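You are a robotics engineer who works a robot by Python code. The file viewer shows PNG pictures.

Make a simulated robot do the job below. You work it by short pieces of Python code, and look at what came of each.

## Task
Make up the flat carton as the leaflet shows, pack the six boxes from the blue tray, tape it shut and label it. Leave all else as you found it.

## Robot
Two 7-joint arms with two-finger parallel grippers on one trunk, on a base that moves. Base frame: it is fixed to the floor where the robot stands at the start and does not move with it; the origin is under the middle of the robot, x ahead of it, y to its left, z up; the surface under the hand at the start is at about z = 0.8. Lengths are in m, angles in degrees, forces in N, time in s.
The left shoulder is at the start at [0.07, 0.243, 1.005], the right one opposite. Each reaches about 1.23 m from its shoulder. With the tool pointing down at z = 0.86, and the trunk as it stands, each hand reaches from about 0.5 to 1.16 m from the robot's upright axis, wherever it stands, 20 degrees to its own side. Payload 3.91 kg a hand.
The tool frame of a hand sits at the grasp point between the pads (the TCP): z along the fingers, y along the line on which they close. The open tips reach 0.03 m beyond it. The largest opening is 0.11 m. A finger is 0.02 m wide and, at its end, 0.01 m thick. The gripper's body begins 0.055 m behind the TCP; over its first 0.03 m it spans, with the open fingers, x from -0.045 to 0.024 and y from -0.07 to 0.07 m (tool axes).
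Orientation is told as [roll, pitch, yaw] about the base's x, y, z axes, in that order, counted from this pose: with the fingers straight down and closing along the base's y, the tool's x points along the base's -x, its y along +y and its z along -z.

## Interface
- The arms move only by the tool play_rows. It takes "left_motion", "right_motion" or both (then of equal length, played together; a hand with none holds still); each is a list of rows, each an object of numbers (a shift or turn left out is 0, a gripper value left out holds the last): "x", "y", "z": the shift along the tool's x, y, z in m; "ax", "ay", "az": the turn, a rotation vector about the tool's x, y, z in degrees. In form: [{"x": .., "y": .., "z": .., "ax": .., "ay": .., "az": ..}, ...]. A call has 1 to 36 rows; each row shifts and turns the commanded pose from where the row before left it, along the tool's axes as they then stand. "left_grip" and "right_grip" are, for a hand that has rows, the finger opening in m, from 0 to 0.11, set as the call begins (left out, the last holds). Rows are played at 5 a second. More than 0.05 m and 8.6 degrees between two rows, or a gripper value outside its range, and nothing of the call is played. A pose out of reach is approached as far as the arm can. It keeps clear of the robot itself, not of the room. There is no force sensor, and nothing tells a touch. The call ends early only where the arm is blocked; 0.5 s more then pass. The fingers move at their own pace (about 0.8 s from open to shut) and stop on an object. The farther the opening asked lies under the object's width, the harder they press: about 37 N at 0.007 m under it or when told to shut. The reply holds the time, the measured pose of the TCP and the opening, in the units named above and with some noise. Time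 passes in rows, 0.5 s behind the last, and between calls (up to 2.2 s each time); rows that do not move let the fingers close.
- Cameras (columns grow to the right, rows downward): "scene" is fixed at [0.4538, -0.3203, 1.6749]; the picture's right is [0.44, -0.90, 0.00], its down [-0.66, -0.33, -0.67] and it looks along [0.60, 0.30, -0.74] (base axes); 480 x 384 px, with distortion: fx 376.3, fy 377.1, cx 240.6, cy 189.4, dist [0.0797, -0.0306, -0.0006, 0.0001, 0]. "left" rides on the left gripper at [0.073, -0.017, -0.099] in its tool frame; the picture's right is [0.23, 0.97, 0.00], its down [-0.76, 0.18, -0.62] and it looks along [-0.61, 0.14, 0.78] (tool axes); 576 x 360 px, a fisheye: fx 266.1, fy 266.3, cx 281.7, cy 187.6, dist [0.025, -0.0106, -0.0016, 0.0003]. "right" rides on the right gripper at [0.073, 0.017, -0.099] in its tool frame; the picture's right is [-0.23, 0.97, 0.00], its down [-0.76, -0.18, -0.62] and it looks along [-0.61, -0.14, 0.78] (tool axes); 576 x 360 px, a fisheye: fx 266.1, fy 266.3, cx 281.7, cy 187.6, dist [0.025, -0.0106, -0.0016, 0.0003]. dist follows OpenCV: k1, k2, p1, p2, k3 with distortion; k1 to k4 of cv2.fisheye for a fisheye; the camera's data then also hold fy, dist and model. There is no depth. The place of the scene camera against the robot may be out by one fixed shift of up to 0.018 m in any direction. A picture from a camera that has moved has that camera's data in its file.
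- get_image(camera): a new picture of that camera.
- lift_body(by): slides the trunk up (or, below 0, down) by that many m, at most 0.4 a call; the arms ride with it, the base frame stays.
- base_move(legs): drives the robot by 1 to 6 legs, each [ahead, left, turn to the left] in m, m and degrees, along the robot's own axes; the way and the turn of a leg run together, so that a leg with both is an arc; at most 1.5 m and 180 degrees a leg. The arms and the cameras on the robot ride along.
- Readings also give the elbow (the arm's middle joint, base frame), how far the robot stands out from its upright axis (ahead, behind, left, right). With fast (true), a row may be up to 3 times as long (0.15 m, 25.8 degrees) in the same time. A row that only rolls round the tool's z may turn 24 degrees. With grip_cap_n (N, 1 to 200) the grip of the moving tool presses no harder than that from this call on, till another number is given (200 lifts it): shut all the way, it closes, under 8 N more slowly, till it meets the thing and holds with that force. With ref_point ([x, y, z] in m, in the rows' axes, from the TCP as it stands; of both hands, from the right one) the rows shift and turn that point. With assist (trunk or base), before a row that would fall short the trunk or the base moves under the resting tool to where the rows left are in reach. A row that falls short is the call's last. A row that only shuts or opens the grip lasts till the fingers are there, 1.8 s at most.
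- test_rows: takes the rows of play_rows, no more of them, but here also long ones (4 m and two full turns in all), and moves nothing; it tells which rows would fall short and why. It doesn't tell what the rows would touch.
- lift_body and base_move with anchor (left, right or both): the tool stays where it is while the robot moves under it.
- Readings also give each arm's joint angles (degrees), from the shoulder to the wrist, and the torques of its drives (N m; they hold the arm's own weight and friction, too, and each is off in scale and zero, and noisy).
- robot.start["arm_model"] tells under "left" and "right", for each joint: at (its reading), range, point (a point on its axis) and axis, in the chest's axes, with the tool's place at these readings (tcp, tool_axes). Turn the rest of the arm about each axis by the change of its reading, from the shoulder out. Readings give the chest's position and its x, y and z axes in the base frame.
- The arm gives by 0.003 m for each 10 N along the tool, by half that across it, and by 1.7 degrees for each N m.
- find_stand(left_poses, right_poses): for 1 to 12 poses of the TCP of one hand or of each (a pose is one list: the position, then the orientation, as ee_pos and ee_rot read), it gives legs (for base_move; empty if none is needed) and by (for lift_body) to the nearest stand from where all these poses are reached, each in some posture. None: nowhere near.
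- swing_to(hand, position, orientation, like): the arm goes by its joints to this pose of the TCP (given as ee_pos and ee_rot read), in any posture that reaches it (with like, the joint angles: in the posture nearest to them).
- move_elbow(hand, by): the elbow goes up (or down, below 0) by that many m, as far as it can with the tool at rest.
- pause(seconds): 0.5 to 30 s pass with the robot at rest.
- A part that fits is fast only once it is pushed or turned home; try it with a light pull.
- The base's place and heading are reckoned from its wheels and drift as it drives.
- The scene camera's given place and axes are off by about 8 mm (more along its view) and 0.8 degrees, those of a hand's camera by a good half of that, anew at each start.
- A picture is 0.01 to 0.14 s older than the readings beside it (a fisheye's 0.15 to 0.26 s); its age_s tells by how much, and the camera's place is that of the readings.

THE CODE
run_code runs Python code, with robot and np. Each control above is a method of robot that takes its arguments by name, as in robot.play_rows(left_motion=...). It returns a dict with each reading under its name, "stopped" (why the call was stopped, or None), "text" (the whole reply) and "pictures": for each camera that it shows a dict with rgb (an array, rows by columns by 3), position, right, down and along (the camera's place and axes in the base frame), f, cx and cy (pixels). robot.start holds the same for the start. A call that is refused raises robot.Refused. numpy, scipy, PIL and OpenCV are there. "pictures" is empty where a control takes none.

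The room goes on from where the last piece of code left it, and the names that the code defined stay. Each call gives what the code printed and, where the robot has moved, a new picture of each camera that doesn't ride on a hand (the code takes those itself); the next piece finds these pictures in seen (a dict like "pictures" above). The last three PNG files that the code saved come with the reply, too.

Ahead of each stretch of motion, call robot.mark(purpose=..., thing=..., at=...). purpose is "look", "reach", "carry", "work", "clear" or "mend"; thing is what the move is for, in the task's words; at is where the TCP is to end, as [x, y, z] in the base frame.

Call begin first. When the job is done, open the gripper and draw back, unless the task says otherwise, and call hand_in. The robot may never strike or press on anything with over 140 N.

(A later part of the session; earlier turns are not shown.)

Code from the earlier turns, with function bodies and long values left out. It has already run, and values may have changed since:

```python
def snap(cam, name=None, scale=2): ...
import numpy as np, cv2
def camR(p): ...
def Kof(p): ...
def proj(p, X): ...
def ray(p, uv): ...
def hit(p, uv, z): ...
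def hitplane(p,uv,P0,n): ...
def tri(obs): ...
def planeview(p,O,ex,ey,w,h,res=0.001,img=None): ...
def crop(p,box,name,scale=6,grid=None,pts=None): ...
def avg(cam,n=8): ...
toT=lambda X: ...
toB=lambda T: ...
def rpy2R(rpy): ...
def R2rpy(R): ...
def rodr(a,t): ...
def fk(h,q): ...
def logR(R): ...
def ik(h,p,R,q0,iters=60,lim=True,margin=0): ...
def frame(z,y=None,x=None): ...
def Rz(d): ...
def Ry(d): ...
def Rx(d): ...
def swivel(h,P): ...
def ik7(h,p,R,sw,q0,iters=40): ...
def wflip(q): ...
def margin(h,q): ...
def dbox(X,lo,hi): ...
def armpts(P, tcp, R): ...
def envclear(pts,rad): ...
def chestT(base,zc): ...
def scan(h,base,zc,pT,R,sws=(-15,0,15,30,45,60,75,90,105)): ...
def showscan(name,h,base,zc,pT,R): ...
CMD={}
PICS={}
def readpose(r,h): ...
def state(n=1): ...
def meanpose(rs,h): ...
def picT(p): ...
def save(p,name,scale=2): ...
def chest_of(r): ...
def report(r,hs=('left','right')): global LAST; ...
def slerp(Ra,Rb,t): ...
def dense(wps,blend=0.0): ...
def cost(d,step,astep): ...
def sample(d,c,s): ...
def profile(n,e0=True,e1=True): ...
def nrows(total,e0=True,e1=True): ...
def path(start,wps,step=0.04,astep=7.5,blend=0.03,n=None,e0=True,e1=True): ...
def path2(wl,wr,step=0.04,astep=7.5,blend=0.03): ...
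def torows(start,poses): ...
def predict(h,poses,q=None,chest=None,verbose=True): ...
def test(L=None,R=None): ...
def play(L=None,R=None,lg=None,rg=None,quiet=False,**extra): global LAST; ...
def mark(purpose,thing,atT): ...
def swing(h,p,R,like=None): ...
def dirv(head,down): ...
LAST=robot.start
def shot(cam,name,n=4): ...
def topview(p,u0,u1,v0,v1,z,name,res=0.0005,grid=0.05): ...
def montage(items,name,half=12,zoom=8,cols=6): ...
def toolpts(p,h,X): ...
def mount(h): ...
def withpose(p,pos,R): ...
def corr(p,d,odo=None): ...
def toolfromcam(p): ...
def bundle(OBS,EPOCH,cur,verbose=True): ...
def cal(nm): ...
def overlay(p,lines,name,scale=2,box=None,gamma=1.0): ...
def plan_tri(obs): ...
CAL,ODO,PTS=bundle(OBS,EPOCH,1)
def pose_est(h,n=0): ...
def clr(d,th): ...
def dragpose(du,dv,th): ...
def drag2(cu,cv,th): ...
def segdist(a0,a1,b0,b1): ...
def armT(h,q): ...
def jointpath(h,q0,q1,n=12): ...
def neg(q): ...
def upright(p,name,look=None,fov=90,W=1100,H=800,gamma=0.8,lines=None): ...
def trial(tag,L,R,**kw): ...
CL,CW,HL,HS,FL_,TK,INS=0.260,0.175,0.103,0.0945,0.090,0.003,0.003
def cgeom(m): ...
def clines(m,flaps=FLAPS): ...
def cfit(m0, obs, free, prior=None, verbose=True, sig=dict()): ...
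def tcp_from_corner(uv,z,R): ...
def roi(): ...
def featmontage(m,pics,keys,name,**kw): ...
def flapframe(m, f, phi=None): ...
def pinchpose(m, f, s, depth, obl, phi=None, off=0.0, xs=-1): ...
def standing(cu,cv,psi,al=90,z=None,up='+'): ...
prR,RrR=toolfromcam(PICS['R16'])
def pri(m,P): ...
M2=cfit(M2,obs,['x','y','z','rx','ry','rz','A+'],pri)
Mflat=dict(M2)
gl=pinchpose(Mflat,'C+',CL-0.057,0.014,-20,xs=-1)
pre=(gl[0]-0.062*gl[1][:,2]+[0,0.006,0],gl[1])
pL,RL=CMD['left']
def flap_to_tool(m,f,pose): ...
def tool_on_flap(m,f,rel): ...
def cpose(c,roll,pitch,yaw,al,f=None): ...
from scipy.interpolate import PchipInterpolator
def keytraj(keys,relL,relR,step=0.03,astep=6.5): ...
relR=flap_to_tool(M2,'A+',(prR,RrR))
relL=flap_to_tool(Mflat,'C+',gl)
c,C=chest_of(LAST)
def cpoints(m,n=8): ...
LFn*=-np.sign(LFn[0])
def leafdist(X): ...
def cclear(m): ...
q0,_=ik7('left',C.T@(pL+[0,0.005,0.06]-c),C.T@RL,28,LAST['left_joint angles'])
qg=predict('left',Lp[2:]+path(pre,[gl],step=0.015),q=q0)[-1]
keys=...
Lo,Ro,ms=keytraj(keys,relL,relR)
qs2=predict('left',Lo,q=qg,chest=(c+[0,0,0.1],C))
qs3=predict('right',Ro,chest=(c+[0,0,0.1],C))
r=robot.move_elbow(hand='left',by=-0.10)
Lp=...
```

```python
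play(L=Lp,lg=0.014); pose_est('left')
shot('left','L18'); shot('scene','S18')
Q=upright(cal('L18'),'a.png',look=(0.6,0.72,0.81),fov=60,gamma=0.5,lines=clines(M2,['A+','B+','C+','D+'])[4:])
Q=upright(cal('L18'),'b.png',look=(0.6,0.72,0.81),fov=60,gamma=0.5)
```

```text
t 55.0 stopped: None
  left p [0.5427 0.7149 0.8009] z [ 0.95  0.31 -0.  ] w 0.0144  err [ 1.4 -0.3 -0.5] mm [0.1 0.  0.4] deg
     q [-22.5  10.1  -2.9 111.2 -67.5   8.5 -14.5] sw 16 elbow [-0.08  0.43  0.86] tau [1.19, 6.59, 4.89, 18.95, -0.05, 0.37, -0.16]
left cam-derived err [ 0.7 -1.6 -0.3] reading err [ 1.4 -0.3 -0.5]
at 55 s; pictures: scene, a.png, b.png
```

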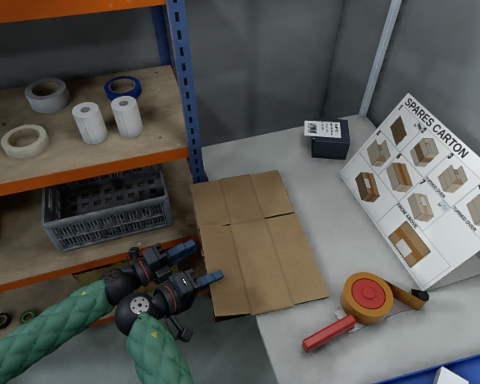

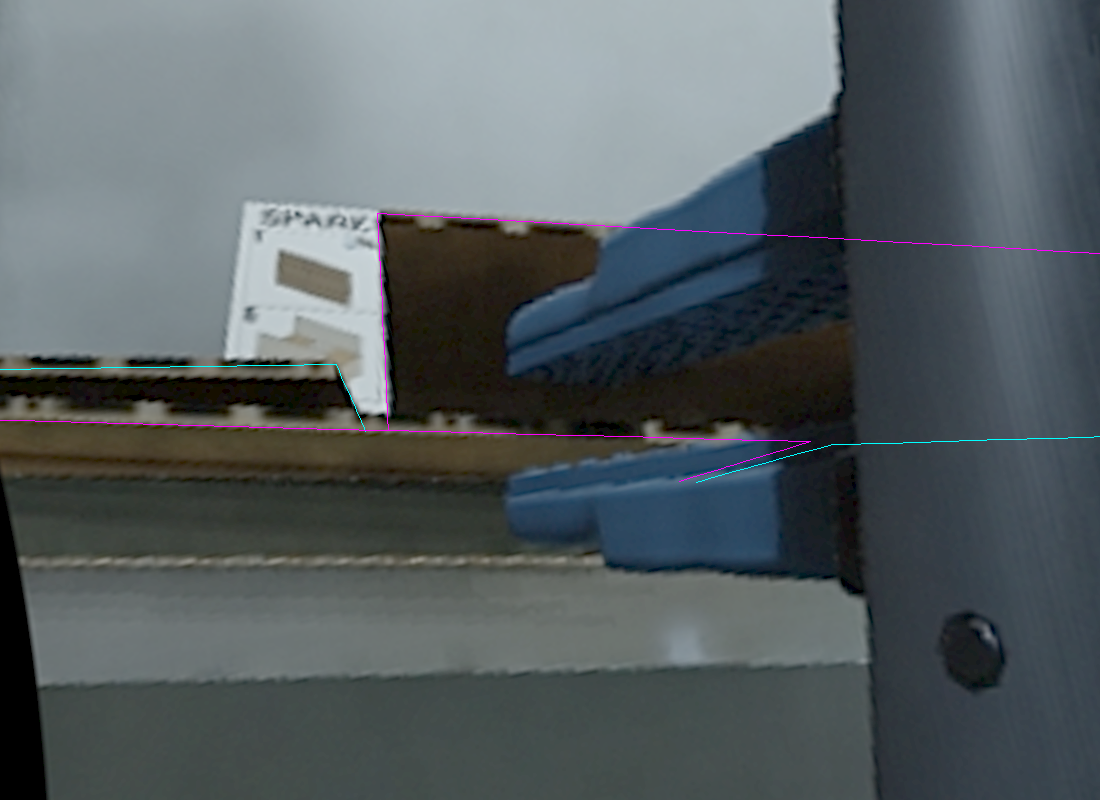

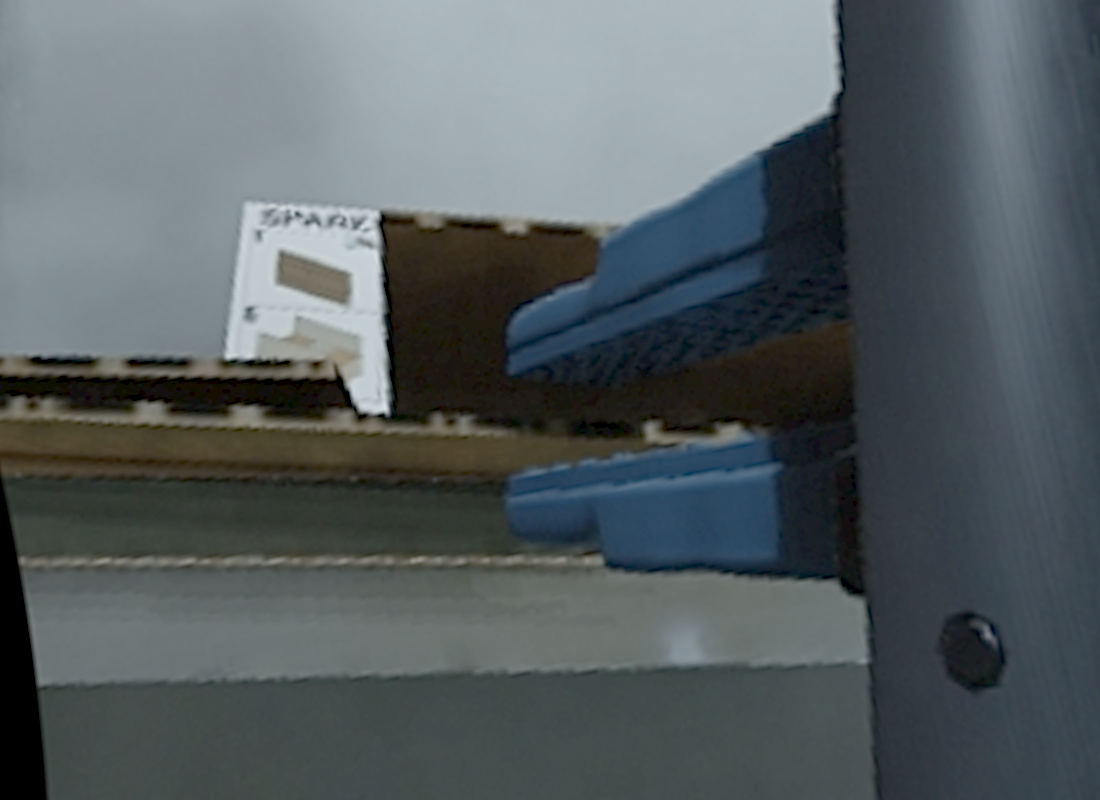

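```python
gl=pinchpose(M2,'C+',CL-0.057,0.014,-20,xs=-1); print(gl[0],gl[1].round(3))
Lp=path(CMD['left'],[(gl[0]-0.045*gl[1][:,2],gl[1]),gl],step=0.018,blend=0)
play(L=Lp,quiet=True); play(L=[gl],lg=0.0); pose_est('left'); pose_est('right')
shot('left','L19'); shot('scene','S19'); shot('right','R19')
Q=upright(cal('L19'),'a.png',look=(0.62,0.72,0.81),fov=80,gamma=0.5,lines=clines(M2,['A+','B+','C+','D+'])[4:])
report(LAST)
```

```text
[0.60030277 0.72825283 0.80314941] [[-0.306  0.013  0.952]
 [ 0.952 -0.013  0.306]
 [ 0.016  1.    -0.009]]
t 57.1 stopped: None
  left p [0.6005 0.7282 0.8035] z [ 0.95  0.31 -0.01] w 0.0028  err [ 0.2 -0.   0.4] mm [ 0.  -0.2  0.4] deg
     q [-15.5  13.8  -8.9 107.3 -68.    2.2 -12.3] sw 19 elbow [-0.05  0.49  0.85] tau [4.19, 9.6, 4.55, 17.04, -0.2, 0.69, -0.2]
left cam-derived err [ 0.9 -0.1  0.4] reading err [ 0.2 -0.   0.4]
right cam-derived err [-0.5  1.4  1.1] reading err [-2.8  0.6  1.1]
t 57.1 stopped: None
  left p [0.6005 0.7282 0.8035] z [ 0.95  0.31 -0.01] w 0.0028  err [ 0.2 -0.   0.4] mm [ 0.  -0.2  0.4] deg
     q [-15.5  13.8  -8.9 107.3 -68.    2.2 -12.3] sw 19 elbow [-0.05  0.49  0.85] tau [4.19, 9.6, 4.55, 17.04, -0.2, 0.69, -0.2]
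  right p [0.5885 0.5916 0.8365] z [ 0.89  0.35 -0.29] w 0.0029  err [-2.8  0.6  1.1] mm [-0.1 -0.8  0.1] deg
     q [ 16.6  13.4 -72.6 106.7 -52.8 -89.   -0.6] sw 29 elbow [0.56 0.04 0.86] tau [12.8, -3.07, 6.77, 13.18, 0.2, -0.06, 0.21]
at 57 s; pictures: scene, a.png
```

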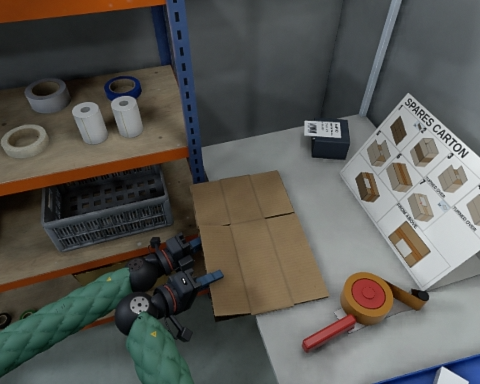

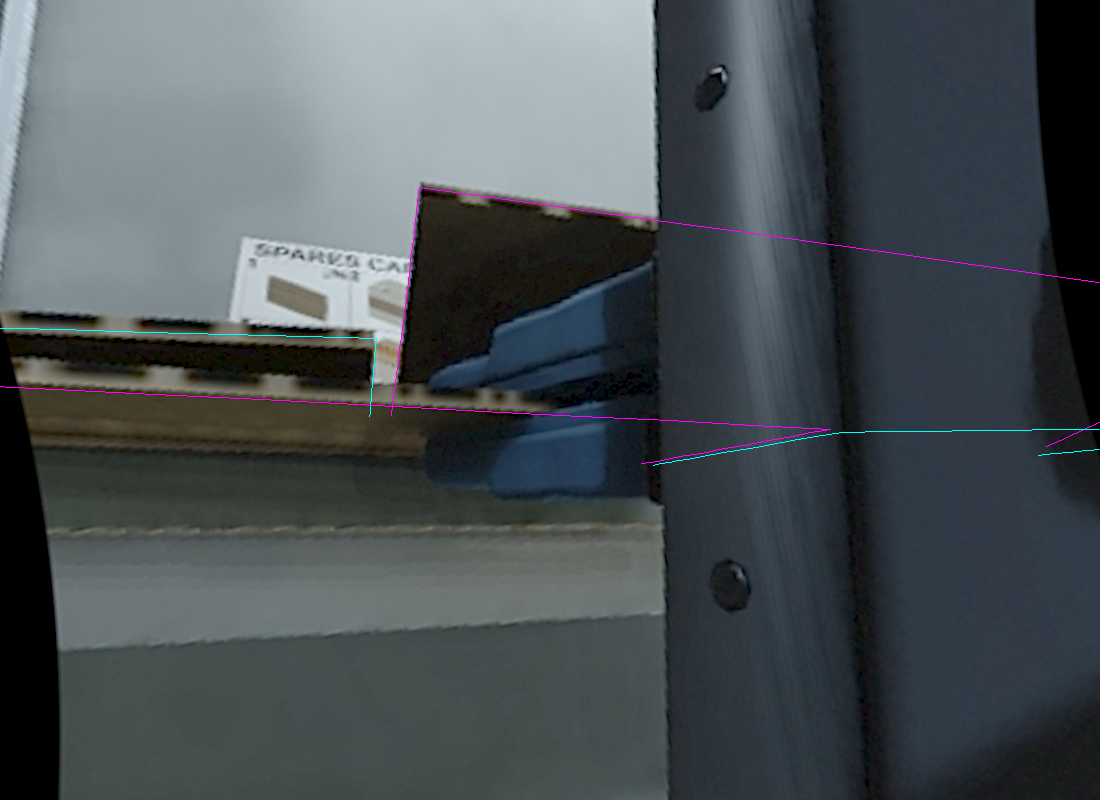

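```python
def inplane(rel):
    p,R=rel; p=p.copy(); p[2]=0; z=R[:,2].copy(); z[2]=0
    return p,frame(z,y=[0,0,np.sign(R[2,1])])
pr_=(toolfromcam(PICS['R19'])[0]+readpose(LAST,'right')[0])/2
relR=flap_to_tool(M2,'A+',(pr_,readpose(LAST,'right')[1])); relL=flap_to_tool(M2,'C+',gl)
print(relR[0],relR[1].round(3),relL[0],relL[1].round(3)); relR=inplane(relR); relL=inplane(relL)
mark('work','flat carton',(0.79,0.72,1.067))
z0=LAST['chest position'][2]
r=robot.lift_body(by=0.10)
for h in CMD: CMD[h]=(CMD[h][0]+[0,0,0.10],CMD[h][1])
report(r); print(r['chest position'][2]-z0); pose_est('left'); pose_est('right')
keys=[(0.7272,0.709,0.9058,0.7,0.8,-2.2,3,-18.6),(0.73,0.70,0.945,8,9,5,25,-2),(0.76,0.68,1.02,42,33,19,70,0),(0.80,0.68,1.05,85,62,28,115,0),(0.845,0.68,0.99,90,84,32,90,0),(0.85,0.68,0.9415,90,90,32,90,0)]
Lo,Ro,ms=keytraj(keys,relL,relR,step=0.025,astep=5.5)
print(Lo[0][0]-CMD['left'][0],Ro[0][0]-CMD['right'][0])
test(L=Lo,R=Ro); print(np.array(predict('left',Lo))[::2].round(0))
shot('scene','S20')
```

```text
[ 0.09558068  0.08580237 -0.00165746] [[-0.926  0.008  0.377]
 [-0.377 -0.008 -0.926]
 [-0.005 -1.     0.01 ]] [0.203 0.076 0.   ] [[-0.94  -0.    -0.342]
 [ 0.342 -0.    -0.94 ]
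 [-0.    -1.     0.   ]]
t 59.0 stopped: None
  left p [0.6016 0.728  0.9012] z [ 0.95  0.31 -0.02] w 0.0028  err [ 1.3 -0.2 -1.9] mm [-0.2  0.6 -0. ] deg
     q [-15.4  15.5 -10.2 107.4 -74.5   0.8  -4.7] sw 21 elbow [-0.05  0.5   0.95] tau [6.53, 6.26, 6.73, 20.22, 1.07, -0.3, -1.05]
  right p [0.5895 0.5915 0.9358] z [ 0.89  0.34 -0.3 ] w 0.0029  err [-1.9  0.6  0.4] mm [-0.3 -0.2 -0. ] deg
     q [ 16.4  13.3 -72.3 106.9 -52.3 -89.   -0.7] sw 28 elbow [0.56 0.04 0.96] tau [13.7, -7.9, 7.06, 12.36, -0.64, -0.14, 0.2]
0.09870000000000001
left cam-derived err [ 0.2 -0.5 -3.5] reading err [ 1.3 -0.2 -1.9]
right cam-derived err [-0.1  1.5  0.7] reading err [-1.9  0.6  0.4]
[-0.00016113 -0.00151644  0.00100017] [-0.00121697 -0.00043559  0.00380119]
predict left n 28 ikerr 0.0001 margin 10 (j4) {'shelf': np.float64(0.01), 'table': np.float64(0.227), 'wall': np.float64(0.205)} q_end [  39.   33.  -49.  109.   36.  -96. -129.] sw 53
predict right n 28 ikerr 0.0001 margin 9 (j6) {'shelf': np.float64(0.372), 'table': np.float64(0.111), 'wall': np.float64(0.454)} q_end [  27.    4.  -26.  102.    6. -105.   27.] sw 15
every row is in reach
predict left n 28 ikerr 0.0001 margin 10 (j4) {'shelf': np.float64(0.01), 'table': np.float64(0.227), 'wall': np.float64(0.205)} q_end [  39.   33.  -49.  109.   36.  -96. -129.] sw 53
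[[ -15.   15.  -10.  107.  -75.    1.   -5.]
 [ -11.   29.  -26.  111.  -64.  -22.  -12.]
 [  -8.   32.  -32.  116.  -54.  -35.  -28.]
 [  -5.   34.  -37.  120.  -48.  -46.  -42.]
 [  -1.   35.  -41.  123.  -42.  -54.  -56.]
 [   3.   36.  -44.  126.  -36.  -62.  -69.]
 [   7.   38.  -47.  129.  -29.  -68.  -81.]
 [  11.   40.  -49.  131.  -22.  -72.  -91.]
 [  16.   43.  -51.  133.  -12.  -76. -102.]
 [  22.   44.  -52.  134.   -1.  -81. -111.]
 [  30.   42.  -50.  132.   14.  -88. -119.]
 [  36.   38.  -49.  124.   26.  -94. -123.]
 [  39.   35.  -49.  115.   33.  -96. -127.]
 [  39.   33.  -49.  110.   36.  -96. -129.]]
at 59 s; pictures: scene
```

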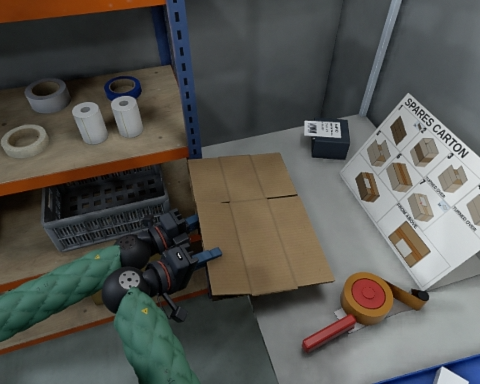

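```python
for h in CMD: CMD[h]=(CMD[h][0]+[0,0,-0.0013],CMD[h][1])
print([round(float(m['al'])) for m in ms])
k=[i for i,m in enumerate(ms) if m['al']>66][0]+1
play(L=Lo[:k],R=Ro[:k]); pose_est('left'); pose_est('right')
shot('scene','S21'); overlay(cal('S21'),clines(ms[k-1]),'a.png',3,box=(120,100,420,384))
```

```text
[4, 10, 18, 26, 33, 39, 45, 51, 56, 62, 68, 74, 80, 85, 91, 97, 102, 107, 112, 115, 113, 107, 101, 95, 90, 90, 90, 90]
t 61.7 stopped: None
  left p [0.605  0.653  1.0081] z [ 0.77  0.55 -0.31] w 0.0028  err [ 0.1  1.3 -2.4] mm [-0.4  0.1  1.2] deg
     q [  1.7  35.5 -43.2 126.8 -36.6 -63.2 -69.6] sw 41 elbow [-0.01  0.71  1.01] tau [12.99, 10.96, 7.71, 20.57, -0.85, 2.44, -0.36]
  right p [0.6893 0.5474 1.1085] z [ 0.78  0.55 -0.29] w 0.0029  err [-0.6 -0.3  2.5] mm [-0.9 -0.2 -0.3] deg
     q [ 19.7  23.4 -58.8 127.3 -34.  -78.2  16.9] sw 36 elbow [ 0.63 -0.02  0.99] tau [17.05, 0.3, 5.71, 11.97, -0.33, 1.57, 0.2]
left cam-derived err [ 1.7  1.9 -1.7] reading err [ 0.1  1.3 -2.4]
right cam-derived err [ 0.7 -0.6  2.2] reading err [-0.6 -0.3  2.5]
at 62 s; pictures: scene, a.png
```

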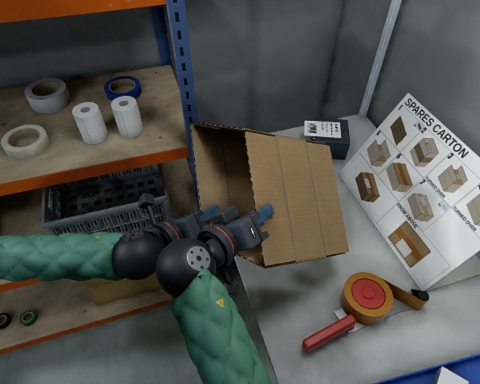

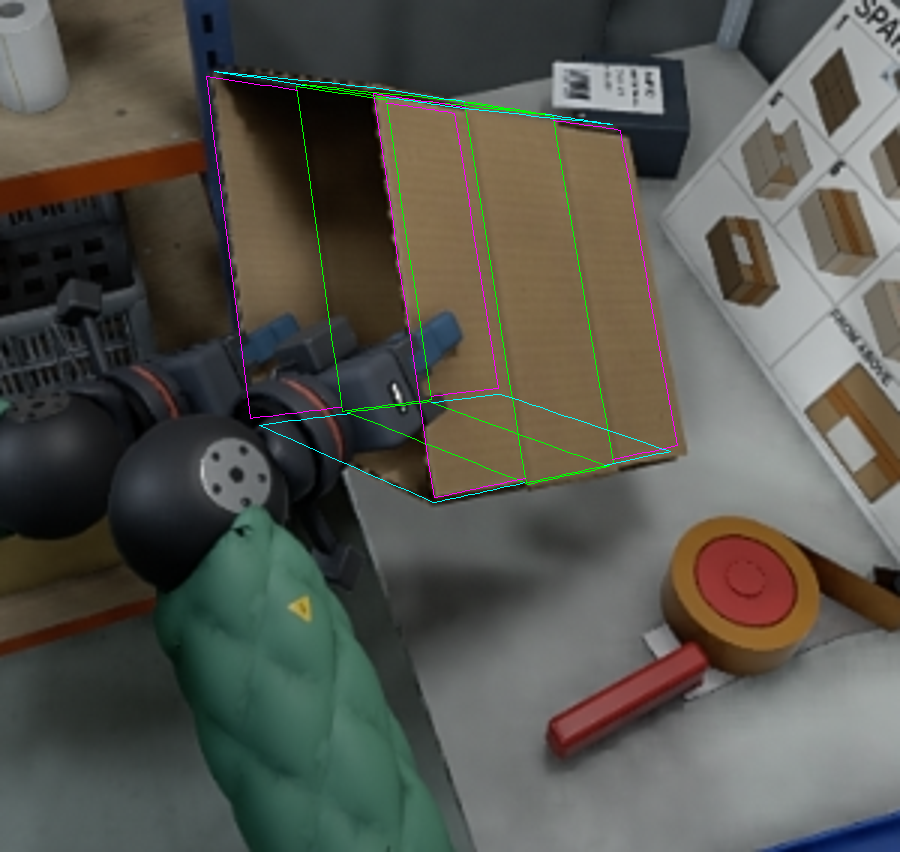

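```python
k2=25
Ls=Lo[k:k2]+[Lo[k2-1]]*0; Rs=Ro[k:k2]
play(L=Ls,R=Rs); pose_est('left'); pose_est('right')
shot('scene','S22'); shot('left','L22'); shot('right','R22'); Mx=ms[k2-1]
overlay(cal('S22'),clines(Mx),'a.png',3,box=(170,70,470,384))
overlay(cal('L22'),clines(Mx),'b.png',2,gamma=0.6); overlay(cal('R22'),clines(Mx),'c.png',2,gamma=0.6)
```

```text
t 65.0 stopped: None
  left p [0.7277 0.7126 1.1091] z [ 0.35  0.25 -0.9 ] w 0.0029  err [ 2.3  4.1 -0.6] mm [1.  1.  0.9] deg
     q [  39.4   34.7  -48.7  116.9   32.   -98.2 -126. ] sw 53 elbow [0.22 0.84 1.13] tau [33.33, 3.34, 14.33, 16.11, 0.8, 2.54, -0.28]
  right p [0.8505 0.5791 1.1256] z [ 0.41  0.24 -0.88] w 0.0029  err [ 0.8 -0.8  2. ] mm [-0.7 -0.8  0.4] deg
     q [  26.3    3.9  -26.7  111.     1.4 -107.2   27.1] sw 15 elbow [0.61 0.16 0.99] tau [26.03, -10.82, 0.61, 11.74, 1.21, 1.43, 0.31]
left cam-derived err [ 1.7  2.9 -2.4] reading err [ 2.3  4.1 -0.6]
right cam-derived err [3.3 0.4 1.6] reading err [ 0.8 -0.8  2. ]
at 65 s; pictures: scene, a.png, b.png, c.png
```

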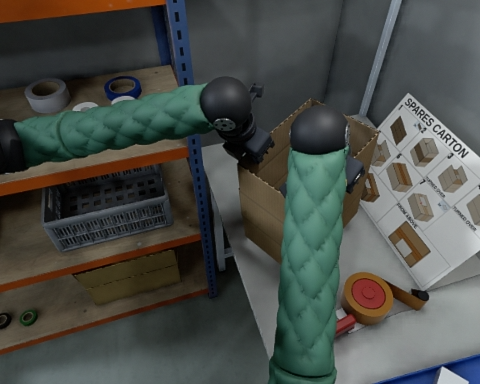

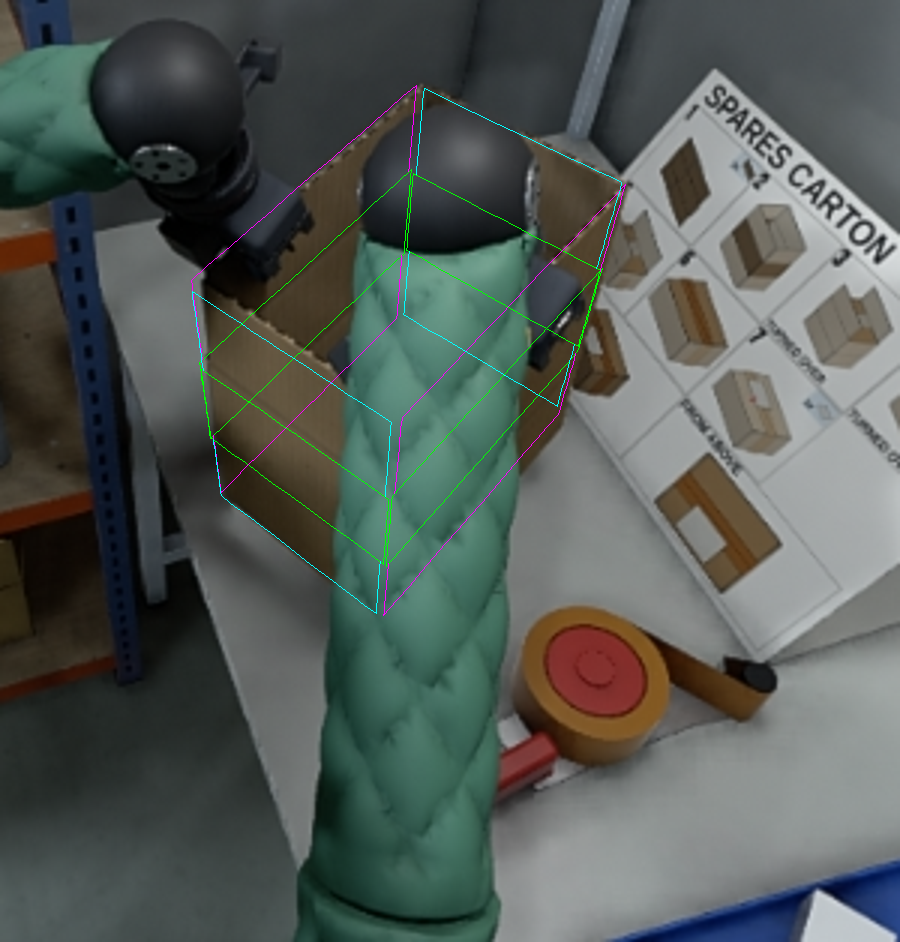

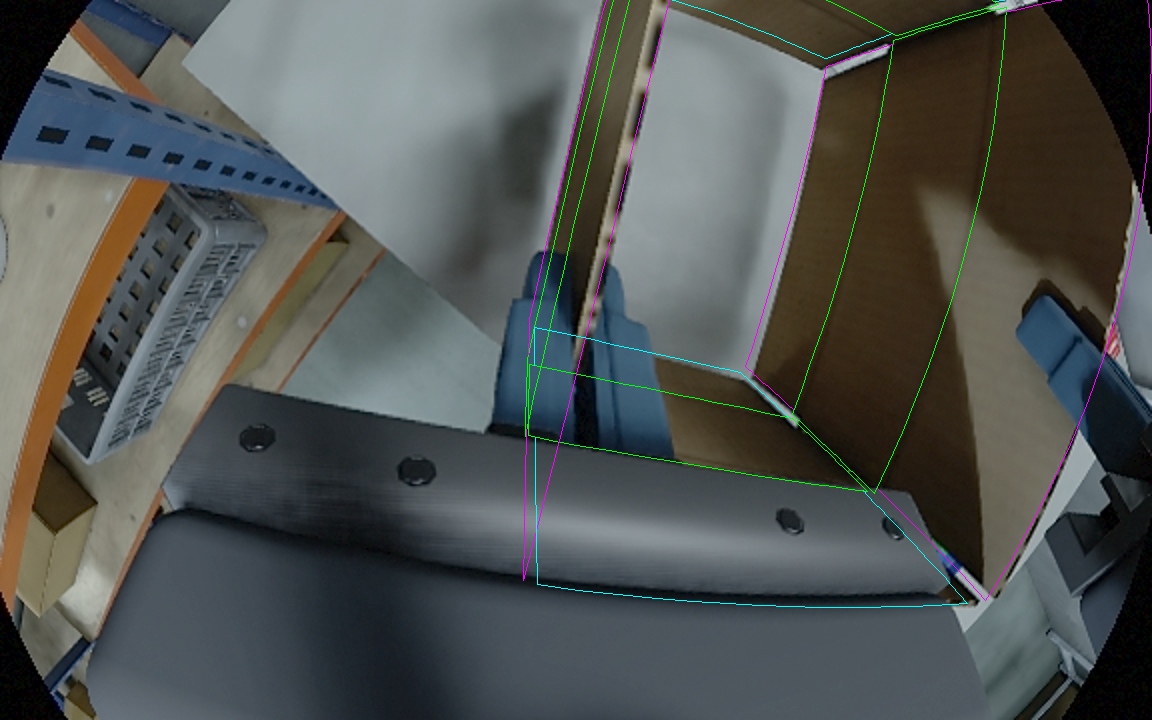

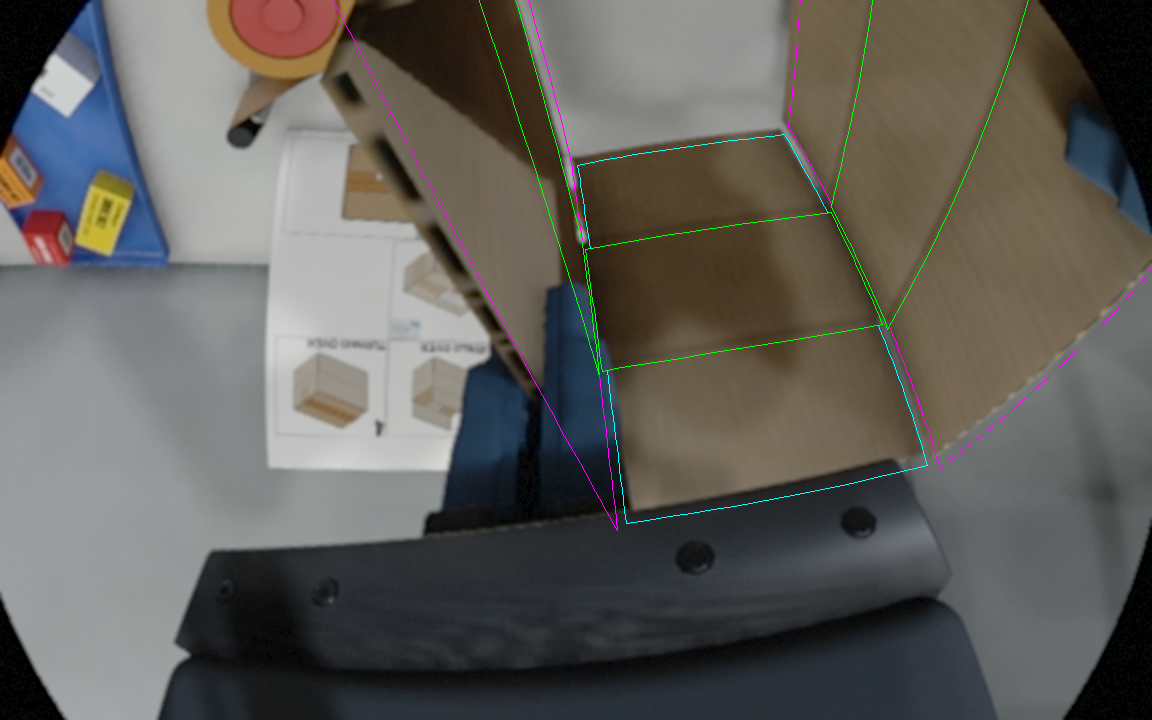

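```python
S=cal('S22'); L_=cal('L22'); R_=cal('R22')
featmontage(Mx,[('L',L_),('R',R_),('S',S)],{'L':['A-1i','A-r1i','B-0i','B-r0i','A+r1i','A-0i','D-1i','A-r0i','A+0i'],'R':['B-0i','B-1i','C-0i','B-r0i','B-r1i','B+r1i','C+r0i','B+0i','C+0i','A+0'],'S':['C+0','A+1','C+1','D+0','D-0']},'a.png',half=16,zoom=6)
```

```text
at 65 s; pictures: a.png
```

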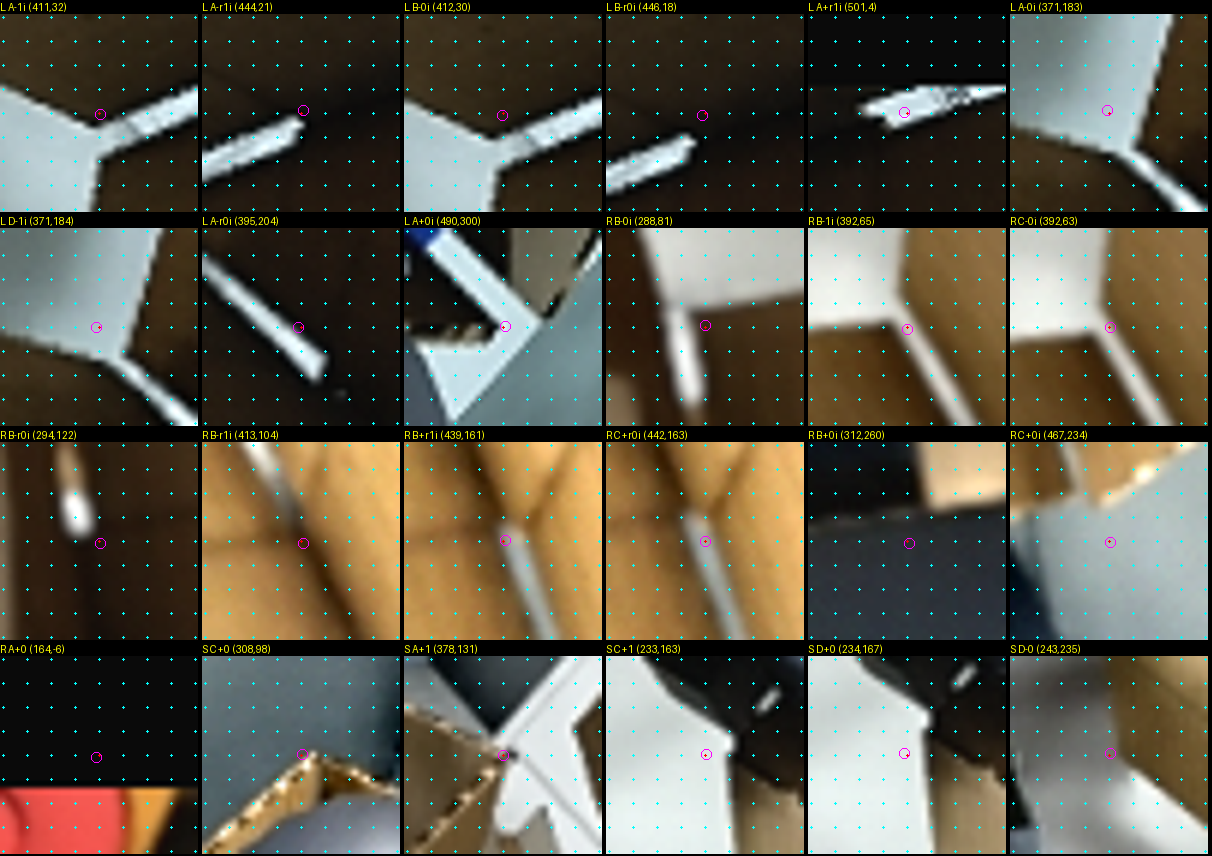

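```python
obs=[(L_,'A-1i',(411,39.3)),(L_,'B-0i',(411,34.3)),(L_,'A-r1i',(442.6,25.7)),(L_,'A+r1i',(498.7,7)),(L_,'A-0i',(375,189)),(L_,'D-1i',(372.7,190)),(L_,'A-r0i',(399.6,209.3)),(L_,'A+0i',(496,299)),
(R_,'B-0i',(285.8,78.3)),(R_,'B-1i',(389.7,63.6)),(R_,'C-0i',(390.5,59.5)),(R_,'B+r1i',(437.6,159)),(R_,'C+r0i',(442,160.3)),(R_,'C+0i',(465.5,228.3)),(R_,'B-r0i',(293,120.5)),
(S,'C+0',(309.6,97.3)),(S,'A+1',(378.6,132.5)),(S,'D-0',(243.8,235.8)),(S,'D+0',(237.5,163.5))]
pl_=toolfromcam(PICS['L22'])[0]; pr_=toolfromcam(PICS['R22'])[0]
def pri(m,P):
    o,e,d,n=flapframe(m,'A+'); o2,e2,d2,n2=flapframe(m,'C+'); return [((pr_-o)@n)/0.001,((pl_-o2)@n2)/0.001]
M3=cfit(Mx,obs,['x','y','z','rx','ry','rz','al','L','W','A+','C+','D+','A-','B-','D-'],pri,sig={'A-':2,'B-':2,'D-':2,'D+':2})
for h,f,pp in (('left','C+','L22'),('right','A+','R22')):
    rel=flap_to_tool(M3,f,toolfromcam(PICS[pp])); print(h,rel[0].round(4),rel[1][:,2].round(3))
print(relL[0],relL[1][:,2],relR[0],relR[1][:,2])
```

```text
A-1i:1.1 B-0i:0.6 A-r1i:0.7 A+r1i:1.0 A-0i:0.5 D-1i:1.0 A-r0i:1.4 A+0i:1.0 B-0i:1.3 B-1i:0.8 C-0i:0.5 B+r1i:1.0 C+r0i:1.8 C+0i:1.3 B-r0i:3.1 C+0:1.1 A+1:1.1 D-0:0.3 D+0:0.5
x 1.8(0.8) y -1.2(0.9) z -1.7(0.8) rx -1.6(0.3) ry 1.3(0.3) rz 0.8(0.2) al -3.0(0.6) L -0.6(1.5) W 3.5(1.5) A+ 0.8(1.2) C+ -1.1(1.1) D+ 0.7(1.4) A- -1.1(0.9) B- -2.2(0.9) D- -0.6(1.0)
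c [0.8467 0.6788 0.9891] ea [0.838 0.541 0.072] h [-0.067 -0.029  0.997] al 87.0 {'A+': 0.8, 'B+': 0.0, 'C+': -1.1, 'D+': 0.7, 'A-': -1.1, 'B-': -2.2, 'C-': 0.0, 'D-': -0.6}
left [0.2084 0.0735 0.0003] [-0.368 -0.929  0.048]
right [ 0.0962  0.0867 -0.0001] [ 0.414 -0.91  -0.002]
[0.203 0.076 0.   ] [-0.34202014 -0.93969262  0.        ] [0.09558068 0.08580237 0.        ] [ 0.37745174 -0.92602926  0.        ]
at 65 s; pictures: none, as the robot has not moved
```

```python
CL,CW=0.2595,0.1785
relL=inplane(flap_to_tool(M3,'C+',toolfromcam(PICS['L22']))); relR=inplane(flap_to_tool(M3,'A+',toolfromcam(PICS['R22'])))
Ms=standing(0.85,0.68,32,al=90,z=0.9412); Mh=dict(Ms); Mh['c']=Ms['c']+[0,0,0.018]
Lp,Rp_=path2([tool_on_flap(Mh,'C+',relL),tool_on_flap(Ms,'C+',relL)],[tool_on_flap(Mh,'A+',relR),tool_on_flap(Ms,'A+',relR)],step=0.012,astep=3,blend=0.005)
mark('carry','flat carton',Rp_[-1][0])
play(L=Lp,R=Rp_)
play(R=[CMD['right']]*2,rg=0.045)
shot('scene','S23'); shot('left','L23'); shot('right','R23')
overlay(cal('L23'),clines(Ms),'b.png',2,gamma=0.6); overlay(cal('R23'),clines(Ms),'c.png',2,gamma=0.6); report(LAST,['left'])
```

```text
t 66.4 stopped: None
  left p [0.7365 0.716  1.0663] z [ 0.31  0.21 -0.93] w 0.0026  err [0.5 2.  0.1] mm [0.7 0.2 0.4] deg
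     q [  38.1   33.5  -49.2  112.2   33.4  -96.  -127.8] sw 53 elbow [0.22 0.84 1.11] tau [33.46, 4.95, 14.89, 14.82, 0.31, 1.74, -0.17]
  right p [0.8671 0.585  1.0835] z [ 0.36  0.21 -0.91] w 0.0028  err [-1.7 -1.5  4.1] mm [-0.5 -0.5  0.1] deg
     q [  25.7    3.6  -25.6  105.7    2.9 -105.    26.6] sw 15 elbow [0.61 0.16 0.99] tau [26.84, -8.4, 2.19, 12.42, 0.57, 0.75, 0.26]
t 68.2 stopped: None
  right p [0.8661 0.5865 1.0815] z [ 0.35  0.22 -0.91] w 0.0449  err [-2.8 -0.1  2.1] mm [-0.1 -0.2  0.1] deg
     q [  25.6    3.4  -25.4  105.7    3.2 -104.8   26.6] sw 14 elbow [0.6  0.16 0.99] tau [25.39, -3.81, 5.85, 13.21, -0.29, 0.38, 0.06]
t 68.2 stopped: None
  left p [0.738  0.7146 1.0675] z [ 0.31  0.2  -0.93] w 0.0026  err [2.  0.6 1.3] mm [ 0.  -0.1  0.3] deg
     q [  38.    33.5  -48.9  112.2   33.9  -95.3 -127.9] sw 53 elbow [0.22 0.84 1.11] tau [33.48, 9.51, 17.04, 12.32, -0.52, 0.45, -0.22]
at 68 s; pictures: scene, b.png, c.png
```

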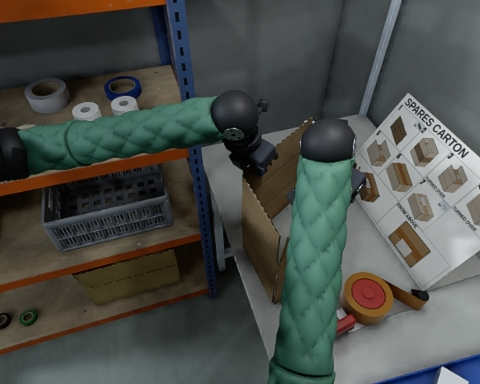

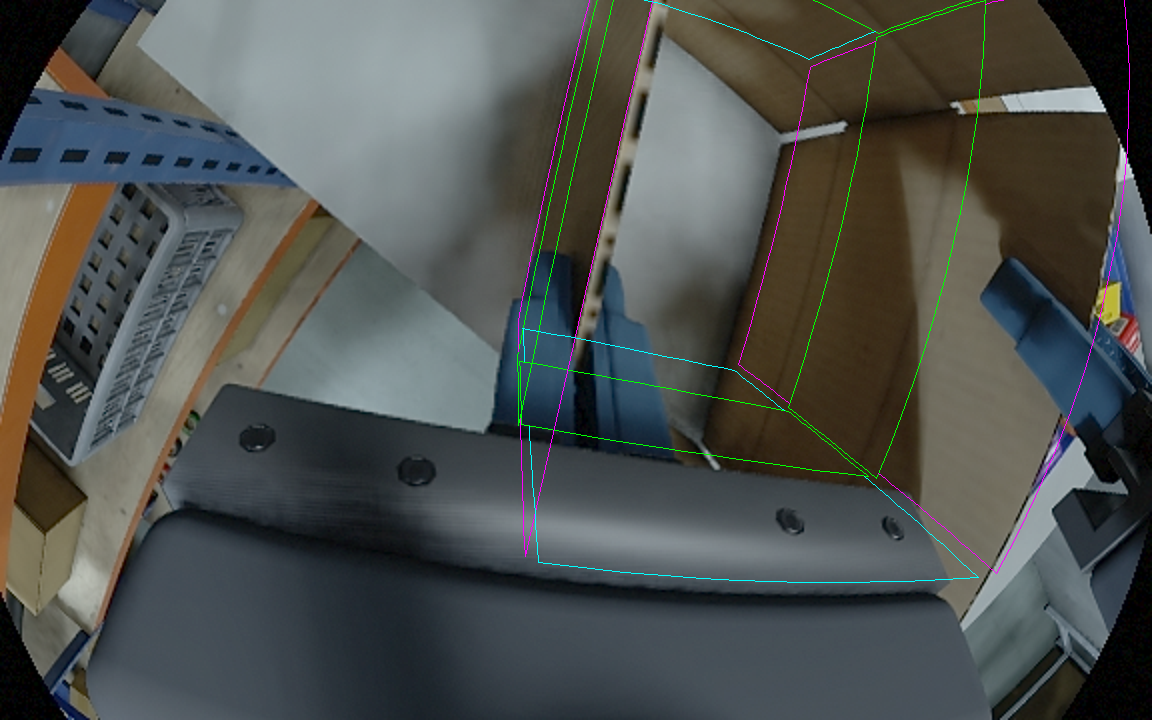

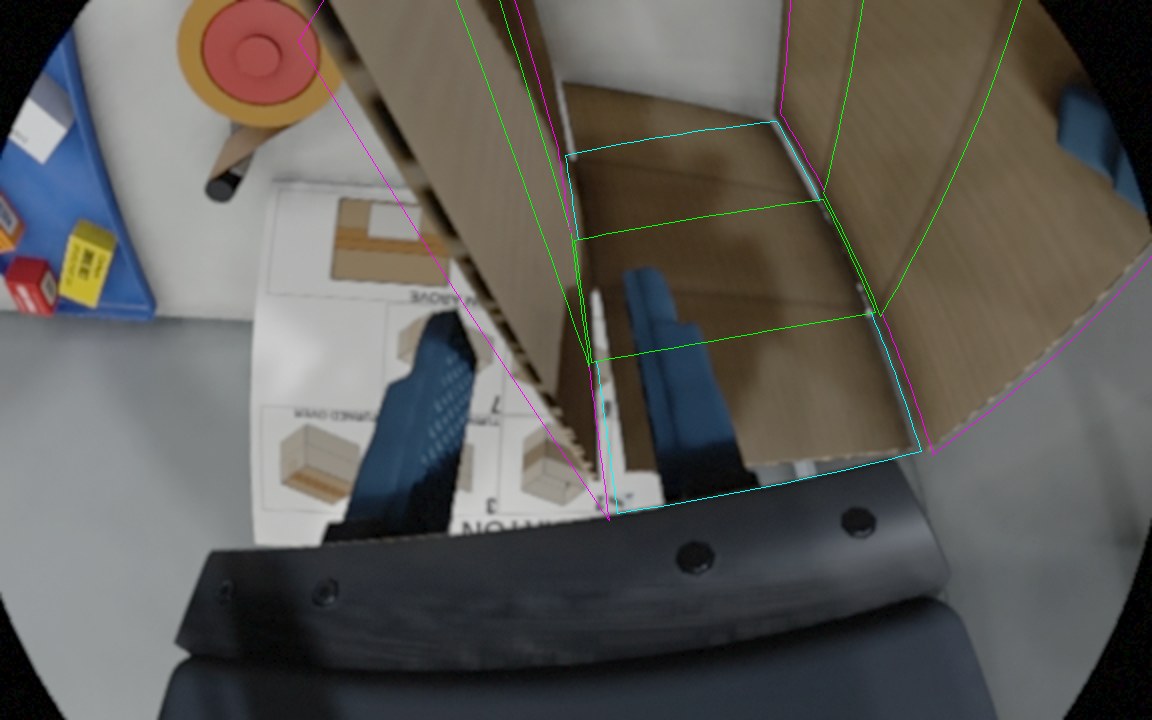

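```python
def reskew(m,al,fixed='C'):
    m2=dict(m); m2['f']=dict(m['f']); m2['al']=al
    m2['c']=m['c']+cgeom(m)[fixed+'+h0m']-cgeom(m2)[fixed+'+h0m']; return m2
S=cal('S23'); L_=cal('L23'); R_=cal('R23'); M4=reskew(Ms,70); M4['f']={'A+':-3}
featmontage(M4,[('L',L_),('R',R_),('S',S)],{'L':['A-1i','A-r1i','B-0i','A+r1i','B+r0i','A+1i','A-0i'],'R':['B-0i','B-1i','C-0i','B+r1i','C+r0i','B+0i','C+0i'],'S':['C+0','D+0','D-0','D+1','D-1']},'a.png',half=16,zoom=6)
```

```text
at 68 s; pictures: a.png
```

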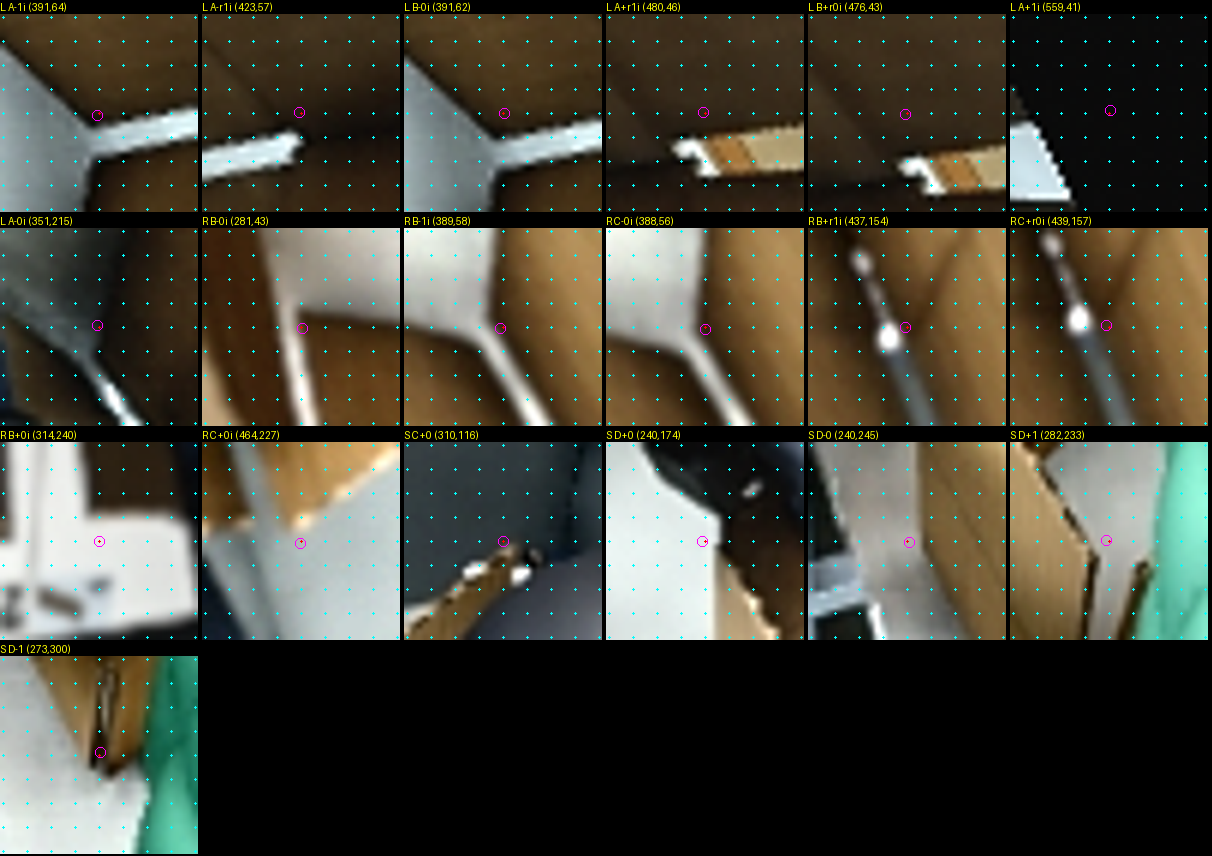

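```python
obs=[(L_,'A-1i',(389.7,71.5)),(L_,'B-0i',(389.7,66.5)),(L_,'A-r1i',(422,65)),(L_,'A+r1i',(479,56.5)),(L_,'B+r0i',(475,50.6)),(L_,'A-0i',(350,220)),
(R_,'B-0i',(280.3,40.2)),(R_,'B-1i',(385.5,61)),(R_,'C-0i',(386.5,56)),(R_,'B+r1i',(432.7,155)),(R_,'C+r0i',(436.8,157)),(R_,'C+0i',(462,225.3)),(R_,'B+0i',(312.3,235.5)),
(S,'C+0',(310.6,117)),(S,'D-0',(242.2,246.5)),(S,'D+0',(242,175.5)),(S,'D+1',(279.8,235.7)),(S,'D-1',(272,302.5))]
pl_=toolfromcam(PICS['L23'])[0]
def pri(m,P):
    o2,e2,d2,n2=flapframe(m,'C+'); return [((pl_-o2)@n2)/0.001]+[(P[k][2]-0.8)/0.003 for k in ('A-0','A-1','C-0','C-1')]
M4=cfit(M4,obs,['x','y','z','rx','ry','rz','al','C+','D+','B+','A-','B-','D-'],pri,sig={'A-':2,'B-':2,'D-':2,'D+':2,'B+':2})
overlay(R_,clines(M4),'a.png',2,gamma=0.6)
```

```text
A-1i:0.9 B-0i:1.3 A-r1i:1.2 A+r1i:1.5 B+r0i:1.6 A-0i:0.2 B-0i:1.3 B-1i:1.2 C-0i:0.8 B+r1i:1.0 C+r0i:1.6 C+0i:2.2 B+0i:0.3 C+0:0.7 D-0:0.5 D+0:0.6 D+1:0.4 D-1:0.6
x -2.7(0.8) y -4.7(0.6) z -0.4(0.6) rx 0.1(0.2) ry 0.2(0.3) rz 0.1(0.3) al -3.4(0.5) C+ -2.8(1.0) D+ 0.7(1.2) B+ 0.9(1.3) A- -0.8(0.9) B- -2.3(0.9) D- 1.1(1.2)
c [0.8186 0.6636 0.9408] ea [ 0.847  0.531 -0.003] h [ 0.004 -0.002  1.   ] al 66.6 {'A+': -3.0, 'B+': 0.9, 'C+': -2.8, 'D+': 0.7, 'A-': -0.8, 'B-': -2.3, 'C-': 0.0, 'D-': 1.1}
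at 68 s; pictures: a.png
```

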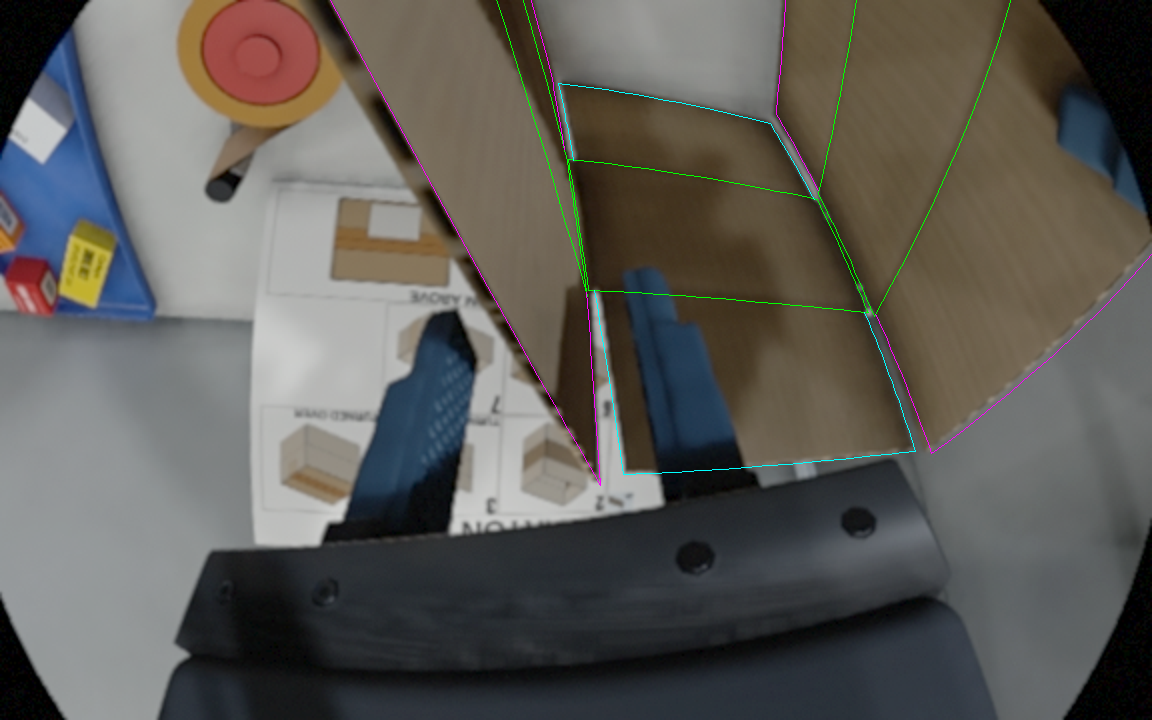

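```python
pR,RR=CMD['right']; o,e,d,n=flapframe(M4,'A+'); sR=(pR-o)@e; print('s',sR,'off',(pR-o)@n)
gr=pinchpose(M4,'A+',sR,0.011,24)
mark('mend','flat carton',gr[0])
play(R=path(CMD['right'],[gr],n=3),rg=0.0,quiet=True); play(R=[gr],quiet=True); report(LAST)
relR=inplane(flap_to_tool(M4,'A+',gr)); relL=inplane(flap_to_tool(M4,'C+',toolfromcam(PICS['L23'])))
print(relL[0],relR[0])
def st(al,cu,cv,dz,fa=0):
    m=standing(cu,cv,32,al=al,z=0.9412+dz); m['f']={'A+':fa,'C+':fa}; return m
K=np.array([(66.6,0.8186,0.6636,0,-3),(85,0.828,0.668,0.007,-1),(143,0.835,0.67,0.008,0)])
sp=PchipInterpolator(K[:,0],K[:,1:]); als=66.6+(143-66.6)*profile(13)[0]
ms1=[st(a,*sp(a)) for a in als]+[st(143,*sp(143))]
ts=profile(10)[0]; ms2=[st(143-53*t,0.835+0.015*t,0.67+0.01*t,0.008*(1-t**4)) for t in ts]
Lo=[tool_on_flap(m,'C+',relL) for m in ms1+ms2]; Ro=[tool_on_flap(m,'A+',relR) for m in ms1+ms2]
print(Lo[0][0]-CMD['left'][0],Ro[0][0]-CMD['right'][0]); test(L=Lo,R=Ro); print(cclear(ms1[-1]))
```

```text
s 0.16646675323952778 off -0.0050550688192475355
t 69.4 stopped: None
  left p [0.7373 0.7157 1.0655] z [ 0.32  0.2  -0.93] w 0.0026  err [ 1.3  1.7 -0.7] mm [ 0.1 -0.2  0.1] deg
     q [  38.    33.5  -49.   112.    33.7  -95.3 -128. ] sw 53 elbow [0.22 0.84 1.11] tau [33.99, 7.11, 16.1, 13.83, -0.24, 0.85, -0.18]
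  right p [0.8625 0.5908 1.0781] z [ 0.33  0.26 -0.91] w 0.0025  err [-3.3 -0.4  7.2] mm [-0.1 -0.6 -0.1] deg
     q [  24.9    2.5  -24.   105.5    4.8 -103.5   27.1] sw 13 elbow [0.6  0.16 0.99] tau [18.9, -3.45, 0.68, 5.91, 0.65, -0.3, 0.17]
[0.20784527 0.07453677 0.        ] [0.16646675 0.079      0.        ]
[-0.00151644 -0.0006091   0.00240986] [0.0055862  0.00229658 0.00218204]
predict left n 24 ikerr 0.0001 margin 14 (j6) {'shelf': np.float64(0.024), 'table': np.float64(0.369), 'wall': np.float64(0.219)} q_end [  38.   33.  -49.  111.   34.  -95. -129.] sw 53
predict right n 24 ikerr 0.0002 margin 13 (j6) {'shelf': np.float64(0.34), 'table': np.float64(0.128), 'wall': np.float64(0.37)} q_end [ 31.   2. -24.  93.   5. -99.  25.] sw 15
every row is in reach
{'post': np.float64(0.2835633398399258), 'gun': np.float64(0.10342940207687448), 'leaf': np.float64(0.03584505647834507), 'low': np.float64(0.00770000000000004)}
at 69 s; pictures: scene
```

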